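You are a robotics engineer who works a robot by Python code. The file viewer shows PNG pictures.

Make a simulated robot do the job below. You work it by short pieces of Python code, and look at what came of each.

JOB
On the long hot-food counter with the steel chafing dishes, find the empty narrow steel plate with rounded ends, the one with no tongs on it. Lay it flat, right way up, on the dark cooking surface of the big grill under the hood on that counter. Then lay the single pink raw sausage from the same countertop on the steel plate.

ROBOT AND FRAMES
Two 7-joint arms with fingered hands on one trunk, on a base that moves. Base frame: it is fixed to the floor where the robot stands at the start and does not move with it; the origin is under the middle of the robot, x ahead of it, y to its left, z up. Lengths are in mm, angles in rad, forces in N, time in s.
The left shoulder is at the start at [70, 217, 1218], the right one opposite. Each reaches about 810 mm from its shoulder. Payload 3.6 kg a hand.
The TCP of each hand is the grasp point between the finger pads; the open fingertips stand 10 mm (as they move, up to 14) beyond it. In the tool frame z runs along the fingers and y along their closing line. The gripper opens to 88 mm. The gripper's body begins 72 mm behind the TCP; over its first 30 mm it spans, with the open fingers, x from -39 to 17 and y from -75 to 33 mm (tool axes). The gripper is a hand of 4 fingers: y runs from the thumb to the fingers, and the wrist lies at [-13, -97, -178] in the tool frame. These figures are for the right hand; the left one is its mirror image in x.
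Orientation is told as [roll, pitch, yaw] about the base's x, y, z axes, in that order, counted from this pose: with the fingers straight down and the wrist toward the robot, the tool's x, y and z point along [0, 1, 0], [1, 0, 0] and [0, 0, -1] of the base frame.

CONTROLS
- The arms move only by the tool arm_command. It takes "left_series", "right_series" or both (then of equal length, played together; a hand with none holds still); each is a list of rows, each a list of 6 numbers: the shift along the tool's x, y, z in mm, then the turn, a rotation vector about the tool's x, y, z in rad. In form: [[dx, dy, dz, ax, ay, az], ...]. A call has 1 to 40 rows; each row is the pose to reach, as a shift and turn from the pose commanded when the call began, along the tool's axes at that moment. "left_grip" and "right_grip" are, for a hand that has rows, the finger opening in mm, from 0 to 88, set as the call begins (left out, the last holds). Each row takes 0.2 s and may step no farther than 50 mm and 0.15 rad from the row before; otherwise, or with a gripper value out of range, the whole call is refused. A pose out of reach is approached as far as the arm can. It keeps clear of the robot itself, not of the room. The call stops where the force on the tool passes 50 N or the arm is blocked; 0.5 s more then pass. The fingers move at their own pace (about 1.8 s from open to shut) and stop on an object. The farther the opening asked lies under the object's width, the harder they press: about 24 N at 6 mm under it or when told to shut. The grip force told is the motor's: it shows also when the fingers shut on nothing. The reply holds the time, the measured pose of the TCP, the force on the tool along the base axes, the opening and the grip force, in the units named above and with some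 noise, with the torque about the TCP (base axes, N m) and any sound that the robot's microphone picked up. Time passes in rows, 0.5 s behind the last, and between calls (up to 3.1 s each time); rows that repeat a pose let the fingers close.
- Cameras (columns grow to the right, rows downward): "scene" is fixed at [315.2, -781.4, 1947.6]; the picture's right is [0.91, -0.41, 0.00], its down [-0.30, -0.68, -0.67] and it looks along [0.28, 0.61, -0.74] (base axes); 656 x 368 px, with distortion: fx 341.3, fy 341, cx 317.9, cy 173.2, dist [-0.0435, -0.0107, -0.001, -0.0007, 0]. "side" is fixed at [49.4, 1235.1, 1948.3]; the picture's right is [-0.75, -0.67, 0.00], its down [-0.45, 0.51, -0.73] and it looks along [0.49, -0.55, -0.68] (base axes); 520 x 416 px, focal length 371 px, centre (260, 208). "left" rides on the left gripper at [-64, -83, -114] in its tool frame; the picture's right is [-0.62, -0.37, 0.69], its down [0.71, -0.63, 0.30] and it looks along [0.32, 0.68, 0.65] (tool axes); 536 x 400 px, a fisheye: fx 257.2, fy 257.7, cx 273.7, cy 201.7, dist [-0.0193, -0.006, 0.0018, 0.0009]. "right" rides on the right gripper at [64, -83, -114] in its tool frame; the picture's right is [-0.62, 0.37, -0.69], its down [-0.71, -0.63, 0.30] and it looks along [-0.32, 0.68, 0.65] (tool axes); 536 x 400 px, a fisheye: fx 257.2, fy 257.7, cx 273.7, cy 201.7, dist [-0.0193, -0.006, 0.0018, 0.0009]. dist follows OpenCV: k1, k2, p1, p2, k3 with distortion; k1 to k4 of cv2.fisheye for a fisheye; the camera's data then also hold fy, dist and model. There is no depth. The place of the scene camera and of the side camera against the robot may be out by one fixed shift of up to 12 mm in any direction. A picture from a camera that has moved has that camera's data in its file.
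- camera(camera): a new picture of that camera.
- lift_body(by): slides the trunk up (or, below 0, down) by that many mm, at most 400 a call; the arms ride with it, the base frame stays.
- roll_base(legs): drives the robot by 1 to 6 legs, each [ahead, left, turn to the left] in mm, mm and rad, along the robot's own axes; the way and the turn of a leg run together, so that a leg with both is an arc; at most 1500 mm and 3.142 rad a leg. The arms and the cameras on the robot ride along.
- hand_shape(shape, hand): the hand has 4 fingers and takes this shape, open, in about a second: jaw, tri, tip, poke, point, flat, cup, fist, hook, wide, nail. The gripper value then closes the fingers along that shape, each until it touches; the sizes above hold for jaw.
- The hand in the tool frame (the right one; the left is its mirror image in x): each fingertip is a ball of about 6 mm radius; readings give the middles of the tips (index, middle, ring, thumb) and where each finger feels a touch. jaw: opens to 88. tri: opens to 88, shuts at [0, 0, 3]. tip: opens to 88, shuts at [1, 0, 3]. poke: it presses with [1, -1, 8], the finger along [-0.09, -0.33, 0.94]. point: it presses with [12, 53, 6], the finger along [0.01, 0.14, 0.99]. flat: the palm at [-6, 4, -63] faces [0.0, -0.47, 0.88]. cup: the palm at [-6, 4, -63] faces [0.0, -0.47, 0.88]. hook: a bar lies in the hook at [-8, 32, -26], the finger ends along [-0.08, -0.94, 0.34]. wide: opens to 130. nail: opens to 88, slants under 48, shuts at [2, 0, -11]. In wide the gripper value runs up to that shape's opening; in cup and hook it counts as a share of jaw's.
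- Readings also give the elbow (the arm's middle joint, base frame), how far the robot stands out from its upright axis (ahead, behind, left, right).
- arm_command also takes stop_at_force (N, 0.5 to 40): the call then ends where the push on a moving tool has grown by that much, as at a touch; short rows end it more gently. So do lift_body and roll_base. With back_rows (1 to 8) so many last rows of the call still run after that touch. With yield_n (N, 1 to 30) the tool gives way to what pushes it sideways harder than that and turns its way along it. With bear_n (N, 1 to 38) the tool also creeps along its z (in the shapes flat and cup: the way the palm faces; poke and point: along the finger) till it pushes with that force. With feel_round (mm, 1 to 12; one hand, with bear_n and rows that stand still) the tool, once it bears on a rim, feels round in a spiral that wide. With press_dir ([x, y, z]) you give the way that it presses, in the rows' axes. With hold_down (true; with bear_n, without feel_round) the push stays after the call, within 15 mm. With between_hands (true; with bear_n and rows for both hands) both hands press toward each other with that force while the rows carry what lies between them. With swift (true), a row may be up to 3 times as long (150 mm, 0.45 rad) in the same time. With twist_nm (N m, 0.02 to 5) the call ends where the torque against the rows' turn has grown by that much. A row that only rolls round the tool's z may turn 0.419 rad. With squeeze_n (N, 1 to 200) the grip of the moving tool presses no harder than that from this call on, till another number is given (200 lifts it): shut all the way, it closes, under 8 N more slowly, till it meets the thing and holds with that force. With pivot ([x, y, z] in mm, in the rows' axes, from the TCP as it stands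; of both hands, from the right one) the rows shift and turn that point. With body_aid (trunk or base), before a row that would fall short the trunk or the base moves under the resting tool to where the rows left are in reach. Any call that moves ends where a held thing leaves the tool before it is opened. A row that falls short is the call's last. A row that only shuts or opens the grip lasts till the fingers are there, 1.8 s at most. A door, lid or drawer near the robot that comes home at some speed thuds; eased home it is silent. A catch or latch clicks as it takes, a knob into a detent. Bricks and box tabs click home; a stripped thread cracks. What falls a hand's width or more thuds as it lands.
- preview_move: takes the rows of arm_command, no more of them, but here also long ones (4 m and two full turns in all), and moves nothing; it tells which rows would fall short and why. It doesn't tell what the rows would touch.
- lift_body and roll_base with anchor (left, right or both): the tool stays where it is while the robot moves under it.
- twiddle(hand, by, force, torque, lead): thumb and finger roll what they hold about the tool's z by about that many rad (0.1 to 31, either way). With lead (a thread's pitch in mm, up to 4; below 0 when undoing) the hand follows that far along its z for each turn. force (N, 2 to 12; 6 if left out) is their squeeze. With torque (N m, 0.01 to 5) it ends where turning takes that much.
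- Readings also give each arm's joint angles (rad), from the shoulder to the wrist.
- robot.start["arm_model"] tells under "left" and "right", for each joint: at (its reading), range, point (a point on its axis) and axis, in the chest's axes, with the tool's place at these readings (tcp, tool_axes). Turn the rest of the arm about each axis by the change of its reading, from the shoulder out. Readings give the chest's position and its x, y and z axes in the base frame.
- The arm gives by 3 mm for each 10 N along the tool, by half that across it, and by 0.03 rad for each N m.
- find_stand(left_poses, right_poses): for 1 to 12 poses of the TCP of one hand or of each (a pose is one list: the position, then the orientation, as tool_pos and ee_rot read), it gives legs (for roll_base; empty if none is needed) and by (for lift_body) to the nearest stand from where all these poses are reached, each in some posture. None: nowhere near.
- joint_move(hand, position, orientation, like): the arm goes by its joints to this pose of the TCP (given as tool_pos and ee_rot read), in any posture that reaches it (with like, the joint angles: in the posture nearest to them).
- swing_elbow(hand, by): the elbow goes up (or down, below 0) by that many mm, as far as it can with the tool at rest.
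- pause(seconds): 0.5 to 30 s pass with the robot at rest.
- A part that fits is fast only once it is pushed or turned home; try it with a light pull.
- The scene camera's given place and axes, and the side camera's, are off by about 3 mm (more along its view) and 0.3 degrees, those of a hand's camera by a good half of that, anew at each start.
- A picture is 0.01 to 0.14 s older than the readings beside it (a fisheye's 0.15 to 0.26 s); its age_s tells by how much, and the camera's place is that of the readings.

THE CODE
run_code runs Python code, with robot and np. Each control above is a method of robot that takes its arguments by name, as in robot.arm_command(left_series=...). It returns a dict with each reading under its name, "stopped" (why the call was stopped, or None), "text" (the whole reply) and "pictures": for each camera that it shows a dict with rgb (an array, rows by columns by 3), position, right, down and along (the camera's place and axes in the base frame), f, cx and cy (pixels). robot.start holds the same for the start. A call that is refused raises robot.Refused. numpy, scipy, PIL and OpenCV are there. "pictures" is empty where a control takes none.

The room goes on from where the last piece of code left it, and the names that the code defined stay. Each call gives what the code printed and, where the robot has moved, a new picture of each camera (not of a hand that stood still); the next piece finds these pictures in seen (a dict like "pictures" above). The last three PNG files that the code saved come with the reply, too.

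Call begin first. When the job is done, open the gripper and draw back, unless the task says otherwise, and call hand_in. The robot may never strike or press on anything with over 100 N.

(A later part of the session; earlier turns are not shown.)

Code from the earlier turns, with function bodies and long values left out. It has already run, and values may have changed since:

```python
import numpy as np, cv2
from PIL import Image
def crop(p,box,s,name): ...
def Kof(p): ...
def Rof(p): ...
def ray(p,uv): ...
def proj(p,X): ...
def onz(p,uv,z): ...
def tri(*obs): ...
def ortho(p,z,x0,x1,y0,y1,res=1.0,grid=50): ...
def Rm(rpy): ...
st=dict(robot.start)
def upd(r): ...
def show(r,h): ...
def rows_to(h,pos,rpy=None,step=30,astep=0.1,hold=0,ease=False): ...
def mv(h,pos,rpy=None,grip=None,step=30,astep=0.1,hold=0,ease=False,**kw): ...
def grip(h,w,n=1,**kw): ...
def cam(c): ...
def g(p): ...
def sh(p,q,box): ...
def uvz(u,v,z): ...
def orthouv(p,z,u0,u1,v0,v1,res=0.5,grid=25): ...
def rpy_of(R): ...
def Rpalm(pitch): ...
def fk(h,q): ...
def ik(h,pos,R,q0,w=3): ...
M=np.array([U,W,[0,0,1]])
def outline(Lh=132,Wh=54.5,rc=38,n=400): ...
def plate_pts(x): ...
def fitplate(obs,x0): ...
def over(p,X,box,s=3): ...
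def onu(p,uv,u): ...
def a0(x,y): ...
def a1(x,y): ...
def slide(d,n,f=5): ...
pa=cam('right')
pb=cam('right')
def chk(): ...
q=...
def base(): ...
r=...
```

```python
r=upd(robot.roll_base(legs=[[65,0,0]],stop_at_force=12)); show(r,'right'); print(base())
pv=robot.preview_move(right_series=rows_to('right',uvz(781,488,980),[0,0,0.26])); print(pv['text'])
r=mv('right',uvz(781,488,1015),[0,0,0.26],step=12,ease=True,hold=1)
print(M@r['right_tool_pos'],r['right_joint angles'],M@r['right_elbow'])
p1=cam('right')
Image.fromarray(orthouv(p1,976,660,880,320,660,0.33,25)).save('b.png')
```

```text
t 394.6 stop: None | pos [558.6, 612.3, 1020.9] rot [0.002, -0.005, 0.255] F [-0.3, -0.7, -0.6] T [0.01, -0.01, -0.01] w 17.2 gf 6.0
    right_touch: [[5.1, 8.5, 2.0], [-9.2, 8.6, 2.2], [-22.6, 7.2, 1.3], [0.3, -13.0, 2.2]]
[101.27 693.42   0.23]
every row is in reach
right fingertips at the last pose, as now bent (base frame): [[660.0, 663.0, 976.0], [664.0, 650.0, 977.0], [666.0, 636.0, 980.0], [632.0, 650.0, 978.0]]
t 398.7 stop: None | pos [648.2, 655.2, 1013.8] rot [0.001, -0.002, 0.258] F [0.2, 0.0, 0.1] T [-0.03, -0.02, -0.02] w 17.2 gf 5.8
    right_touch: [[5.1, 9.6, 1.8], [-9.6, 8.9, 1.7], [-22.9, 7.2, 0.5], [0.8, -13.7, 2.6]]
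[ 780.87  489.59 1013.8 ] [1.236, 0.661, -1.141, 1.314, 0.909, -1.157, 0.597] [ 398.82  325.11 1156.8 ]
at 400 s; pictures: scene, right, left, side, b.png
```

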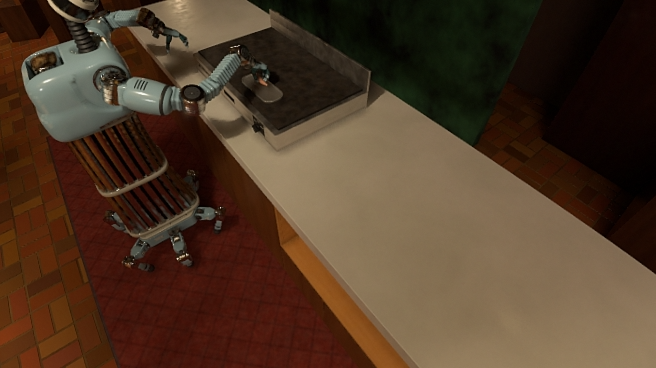

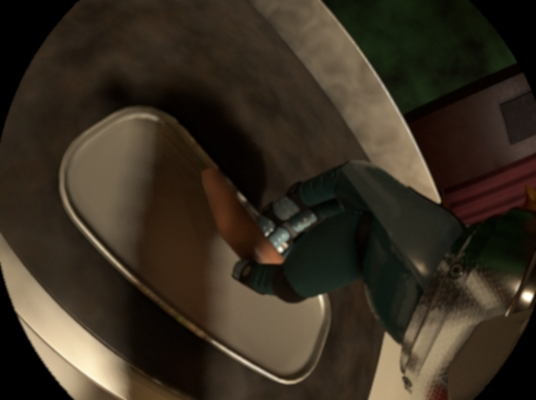

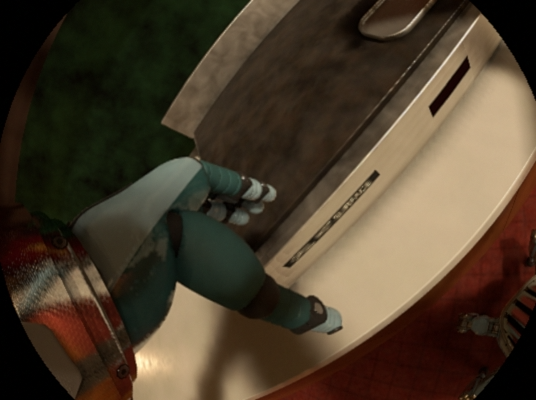

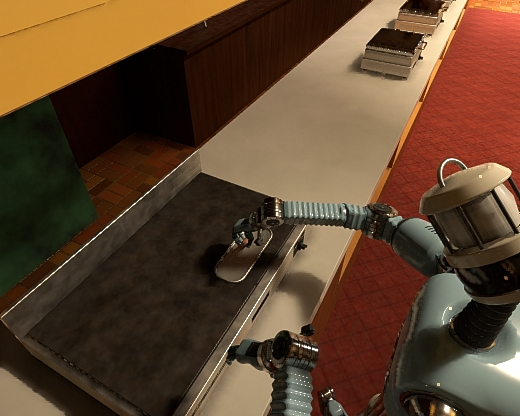

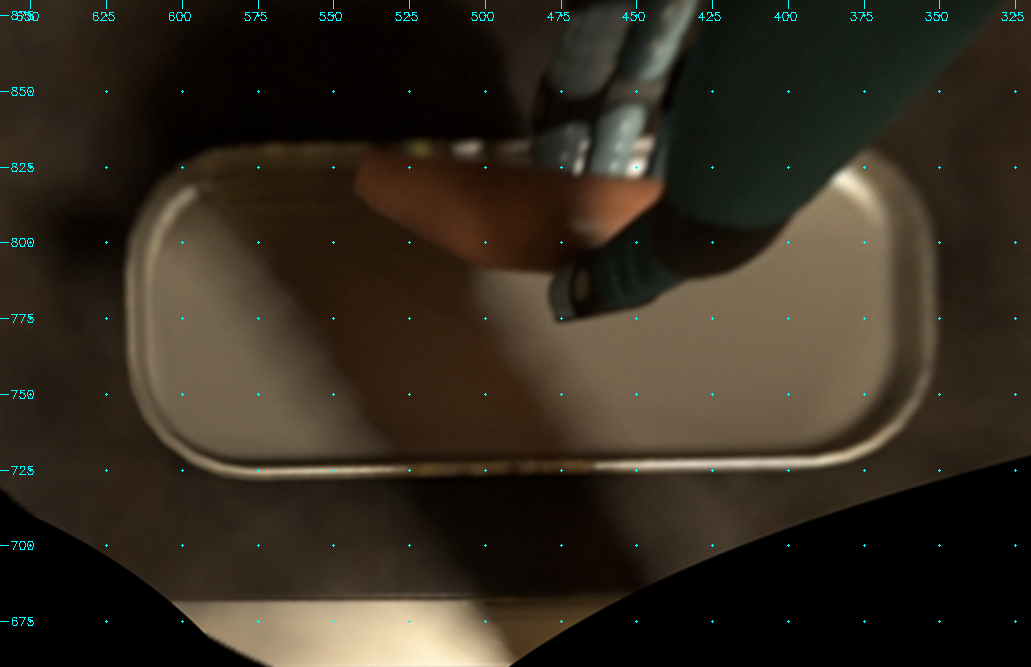

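```python
r=mv('right',uvz(780,487,992),[0,0,0.27],step=6)
r=mv('right',uvz(780,487,977),[0,0,0.27],step=1.5,stop_at_force=2)
print(M@r['right_tool_pos'])
if r['right_tool_pos'][2]<984:
    r=grip('right',28,5)
    r=grip('right',44,3)
    p1=cam('right')
    r=mv('right',M.T@(M@st['right_tool_pos']+[0,0,45]),None,step=6)
    r=mv('right',uvz(730,430,1070),[0,0,0.231],grip=88,step=15,ease=True,hold=2)
    p2=cam('right')
    Image.fromarray(orthouv(p2,976,660,880,320,660,0.33,25)).save('b.png')
```

```text
t 402.8 stop: None | pos [647.0, 652.6, 993.6] rot [-0.007, 0.004, 0.273] F [0.2, 0.4, -0.2] T [-0.02, 0.01, 0.02] w 17.2 gf 6.2
    right_touch: [[4.7, 9.4, 2.3], [-9.2, 8.0, 1.9], [-23.6, 7.5, 1.0], [0.3, -14.3, 2.5]]
t 406.3 stop: stopped in row 12 (right hand): the force on the tool changed by as much as was asked; the commanded pose now lies on the row's line, as far along as the tool got | pos [651.3, 652.7, 979.3] rot [-0.001, -0.003, 0.275] F [0.5, 0.8, 1.3] T [0.02, -0.01, 0.01] w 17.0 gf 6.3
    right_touch: [[4.2, 9.8, 2.1], [-9.0, 8.8, 2.1], [-22.7, 6.6, 0.8], [0.0, -12.6, 1.2]]
[783.31 486.45 979.3 ]
t 408.6 stop: None | pos [651.4, 652.7, 979.3] rot [-0.001, -0.003, 0.275] F [-0.5, -0.2, 0.9] T [-0.03, 0.0, 0.0] w 25.8 gf 0.1
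   tips [[4.1, 18.7, 4.2], [-9.9, 18.0, 2.4], [-23.5, 16.3, -0.1], [0.5, -21.9, 3.1]]
t 410.4 stop: None | pos [651.4, 652.8, 979.1] rot [-0.001, -0.003, 0.275] F [0.2, -0.3, -0.4] T [-0.01, 0.02, 0.0] w 43.5 gf 0.0
   tips [[4.1, 27.8, 3.3], [-9.1, 28.1, 5.1], [-23.1, 27.7, 0.3], [-0.7, -29.0, 2.9]]
t 413.5 stop: None | pos [649.0, 652.6, 1024.0] rot [-0.001, -0.003, 0.275] F [0.0, -0.2, -0.1] T [0.0, 0.01, 0.02] w 43.5 gf 0.0
t 416.3 stop: None | pos [612.8, 584.6, 1069.7] rot [0.005, 0.0, 0.23] F [0.5, 0.3, 0.4] T [-0.02, 0.0, -0.01] w 80.6 gf 0.1
at 417 s; pictures: scene, right, side, b.png
```

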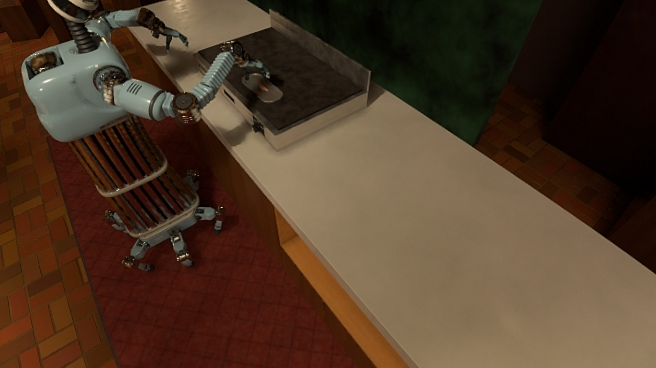

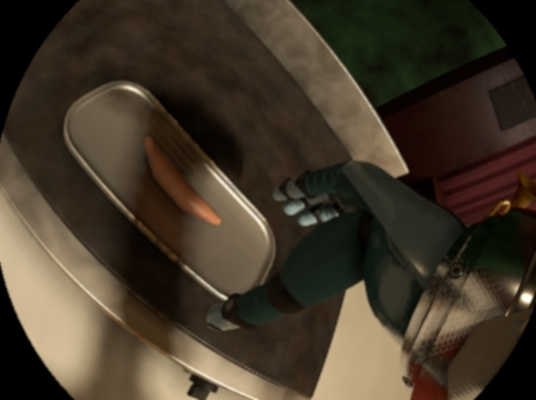

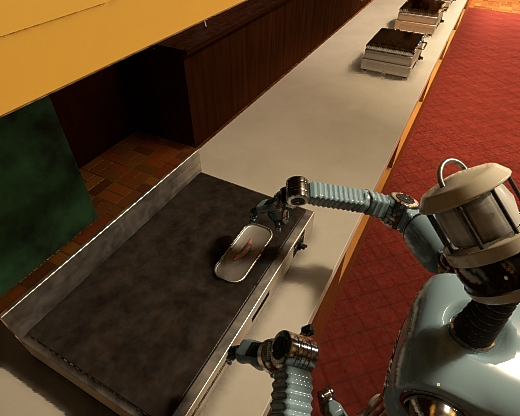

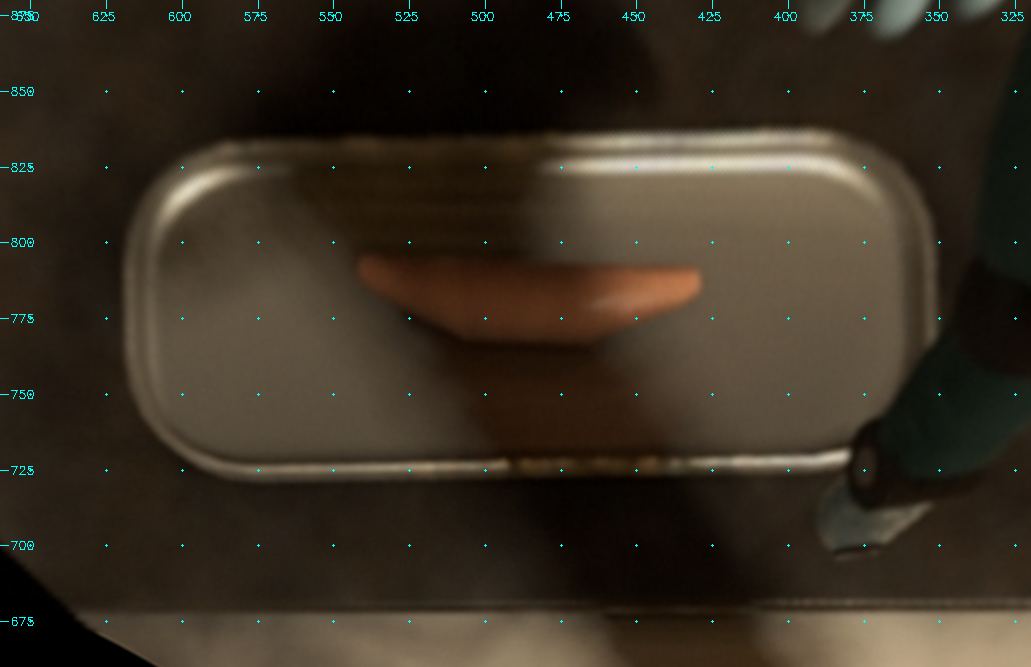

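```python
r=mv('right',uvz(590,420,1100),[0,0,0.231],ease=True)
r=upd(robot.roll_base(legs=[[-150,0,0]])); print(r['stopped'],base())
a=cam('side'); ar=cam('right')
r=upd(robot.pause(seconds=5)); show(r,'right'); show(r,'left')
b=cam('side'); br=cam('right')
Image.fromarray(np.hstack([p['rgb'][195:305,195:325] for p in (a,b)])).resize((1560,660),Image.BICUBIC).save('a.png')
crop(br,(120,0,380,240),4,'b.png')
```

```text
t 421.4 stop: None | pos [480.0, 546.4, 1100.8] rot [-0.004, 0.003, 0.229] F [0.8, -0.6, 0.4] T [0.01, 0.0, -0.01] w 80.6 gf 0.1
None [-49.32 689.04   0.22]
t 431.7 stop: None | pos [331.1, 511.1, 1100.7] rot [-0.004, 0.003, 0.229] F [-0.4, 0.1, -0.5] T [-0.05, -0.04, 0.02] w 80.6 gf 0.1
t 431.7 stop: None | pos [172.4, 927.2, 1102.3] rot [0.002, 0.003, 0.226] F [-0.8, 0.0, 0.4] T [0.0, 0.0, 0.0] w 80.8 gf 0.1
at 433 s; pictures: scene, right, left, side, a.png, b.png
```

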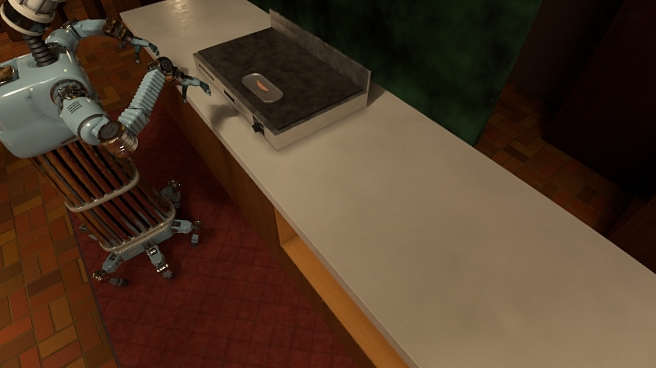

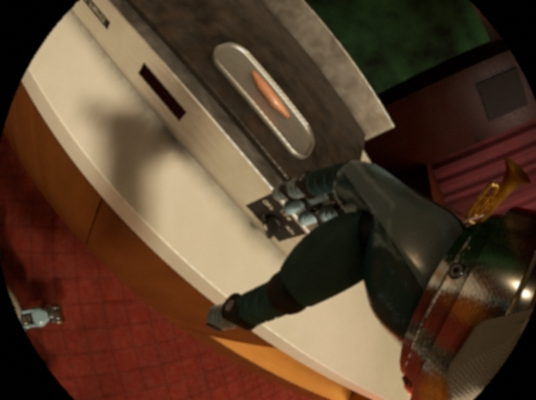

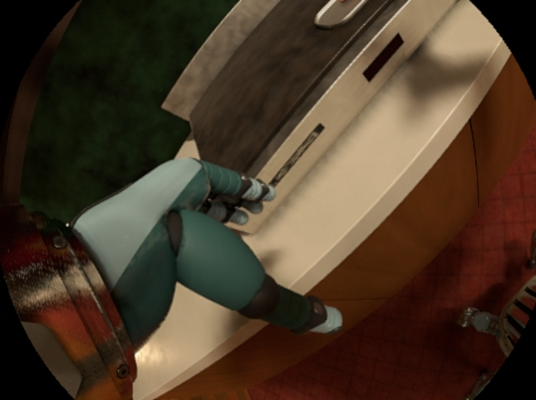

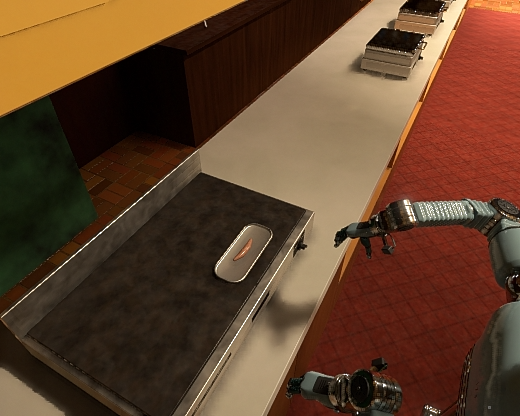

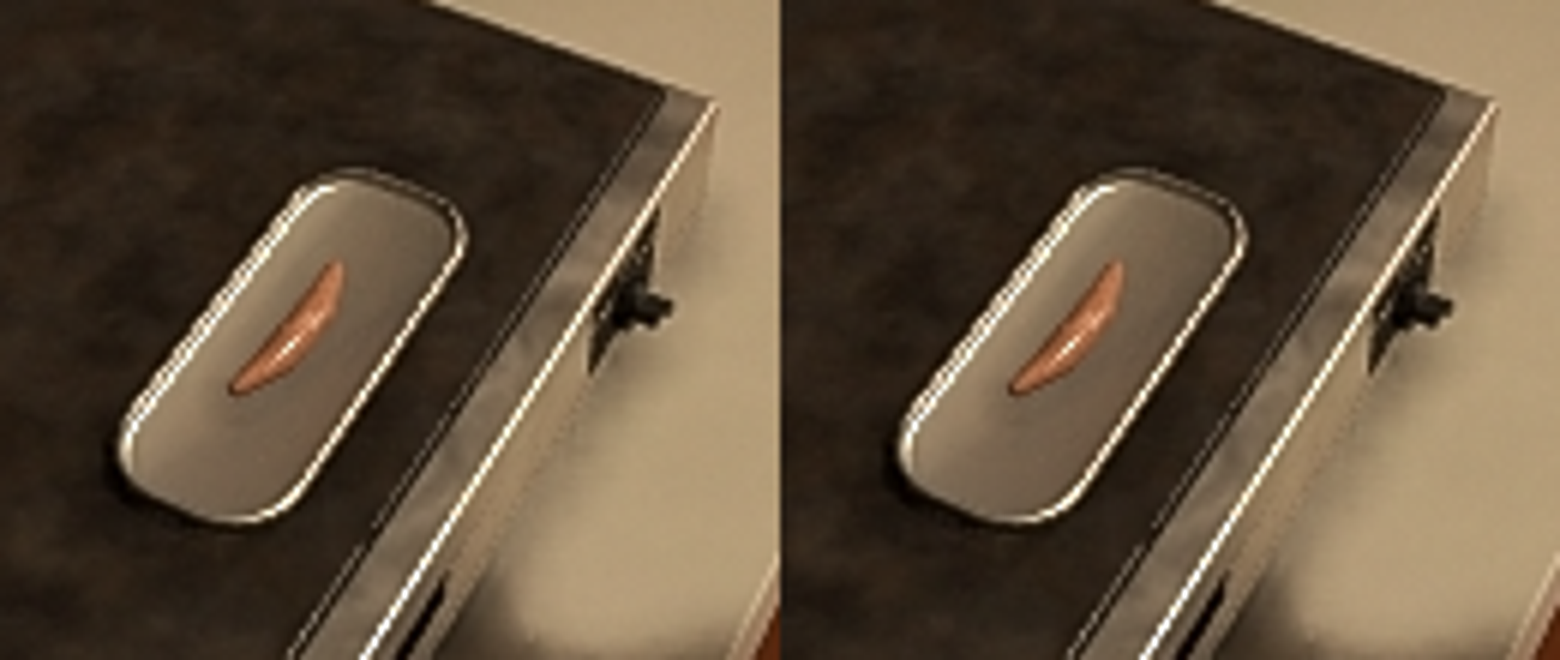

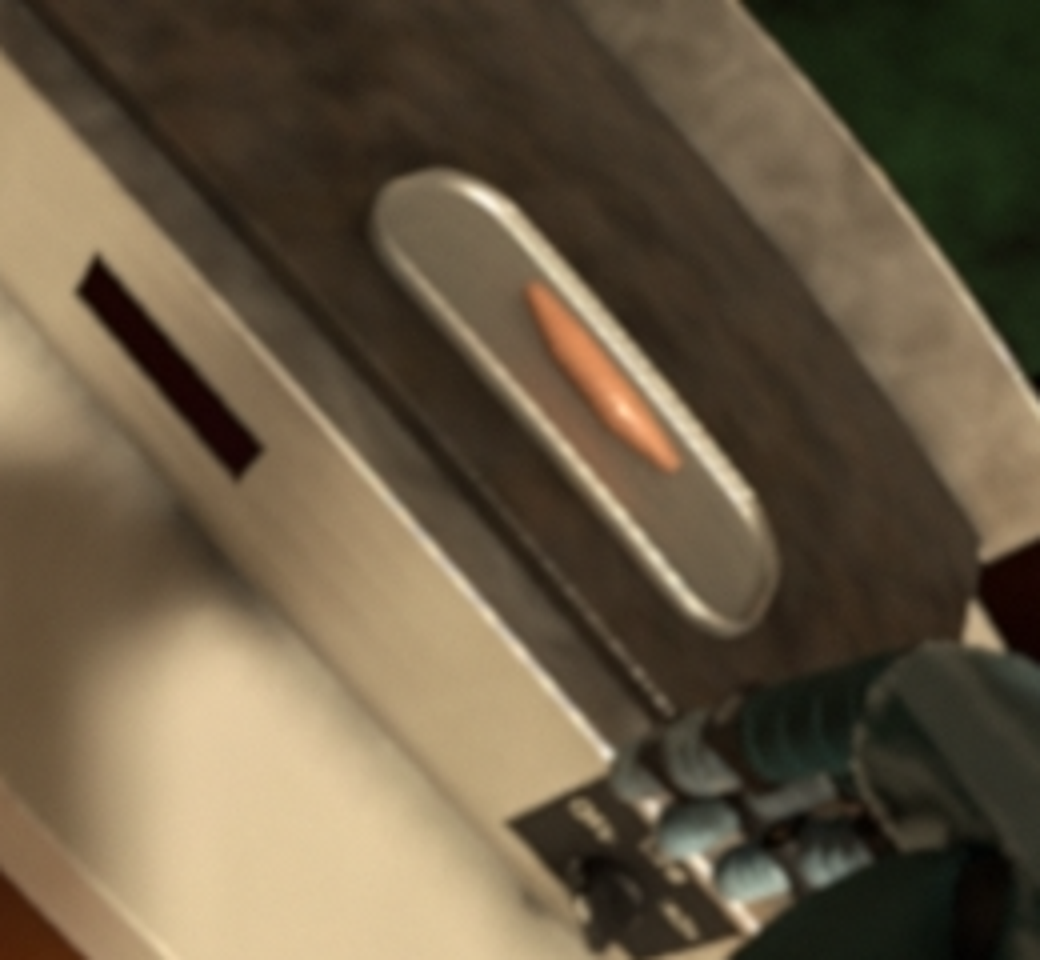

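Request:
hand_in()

```text
Handed in.
```

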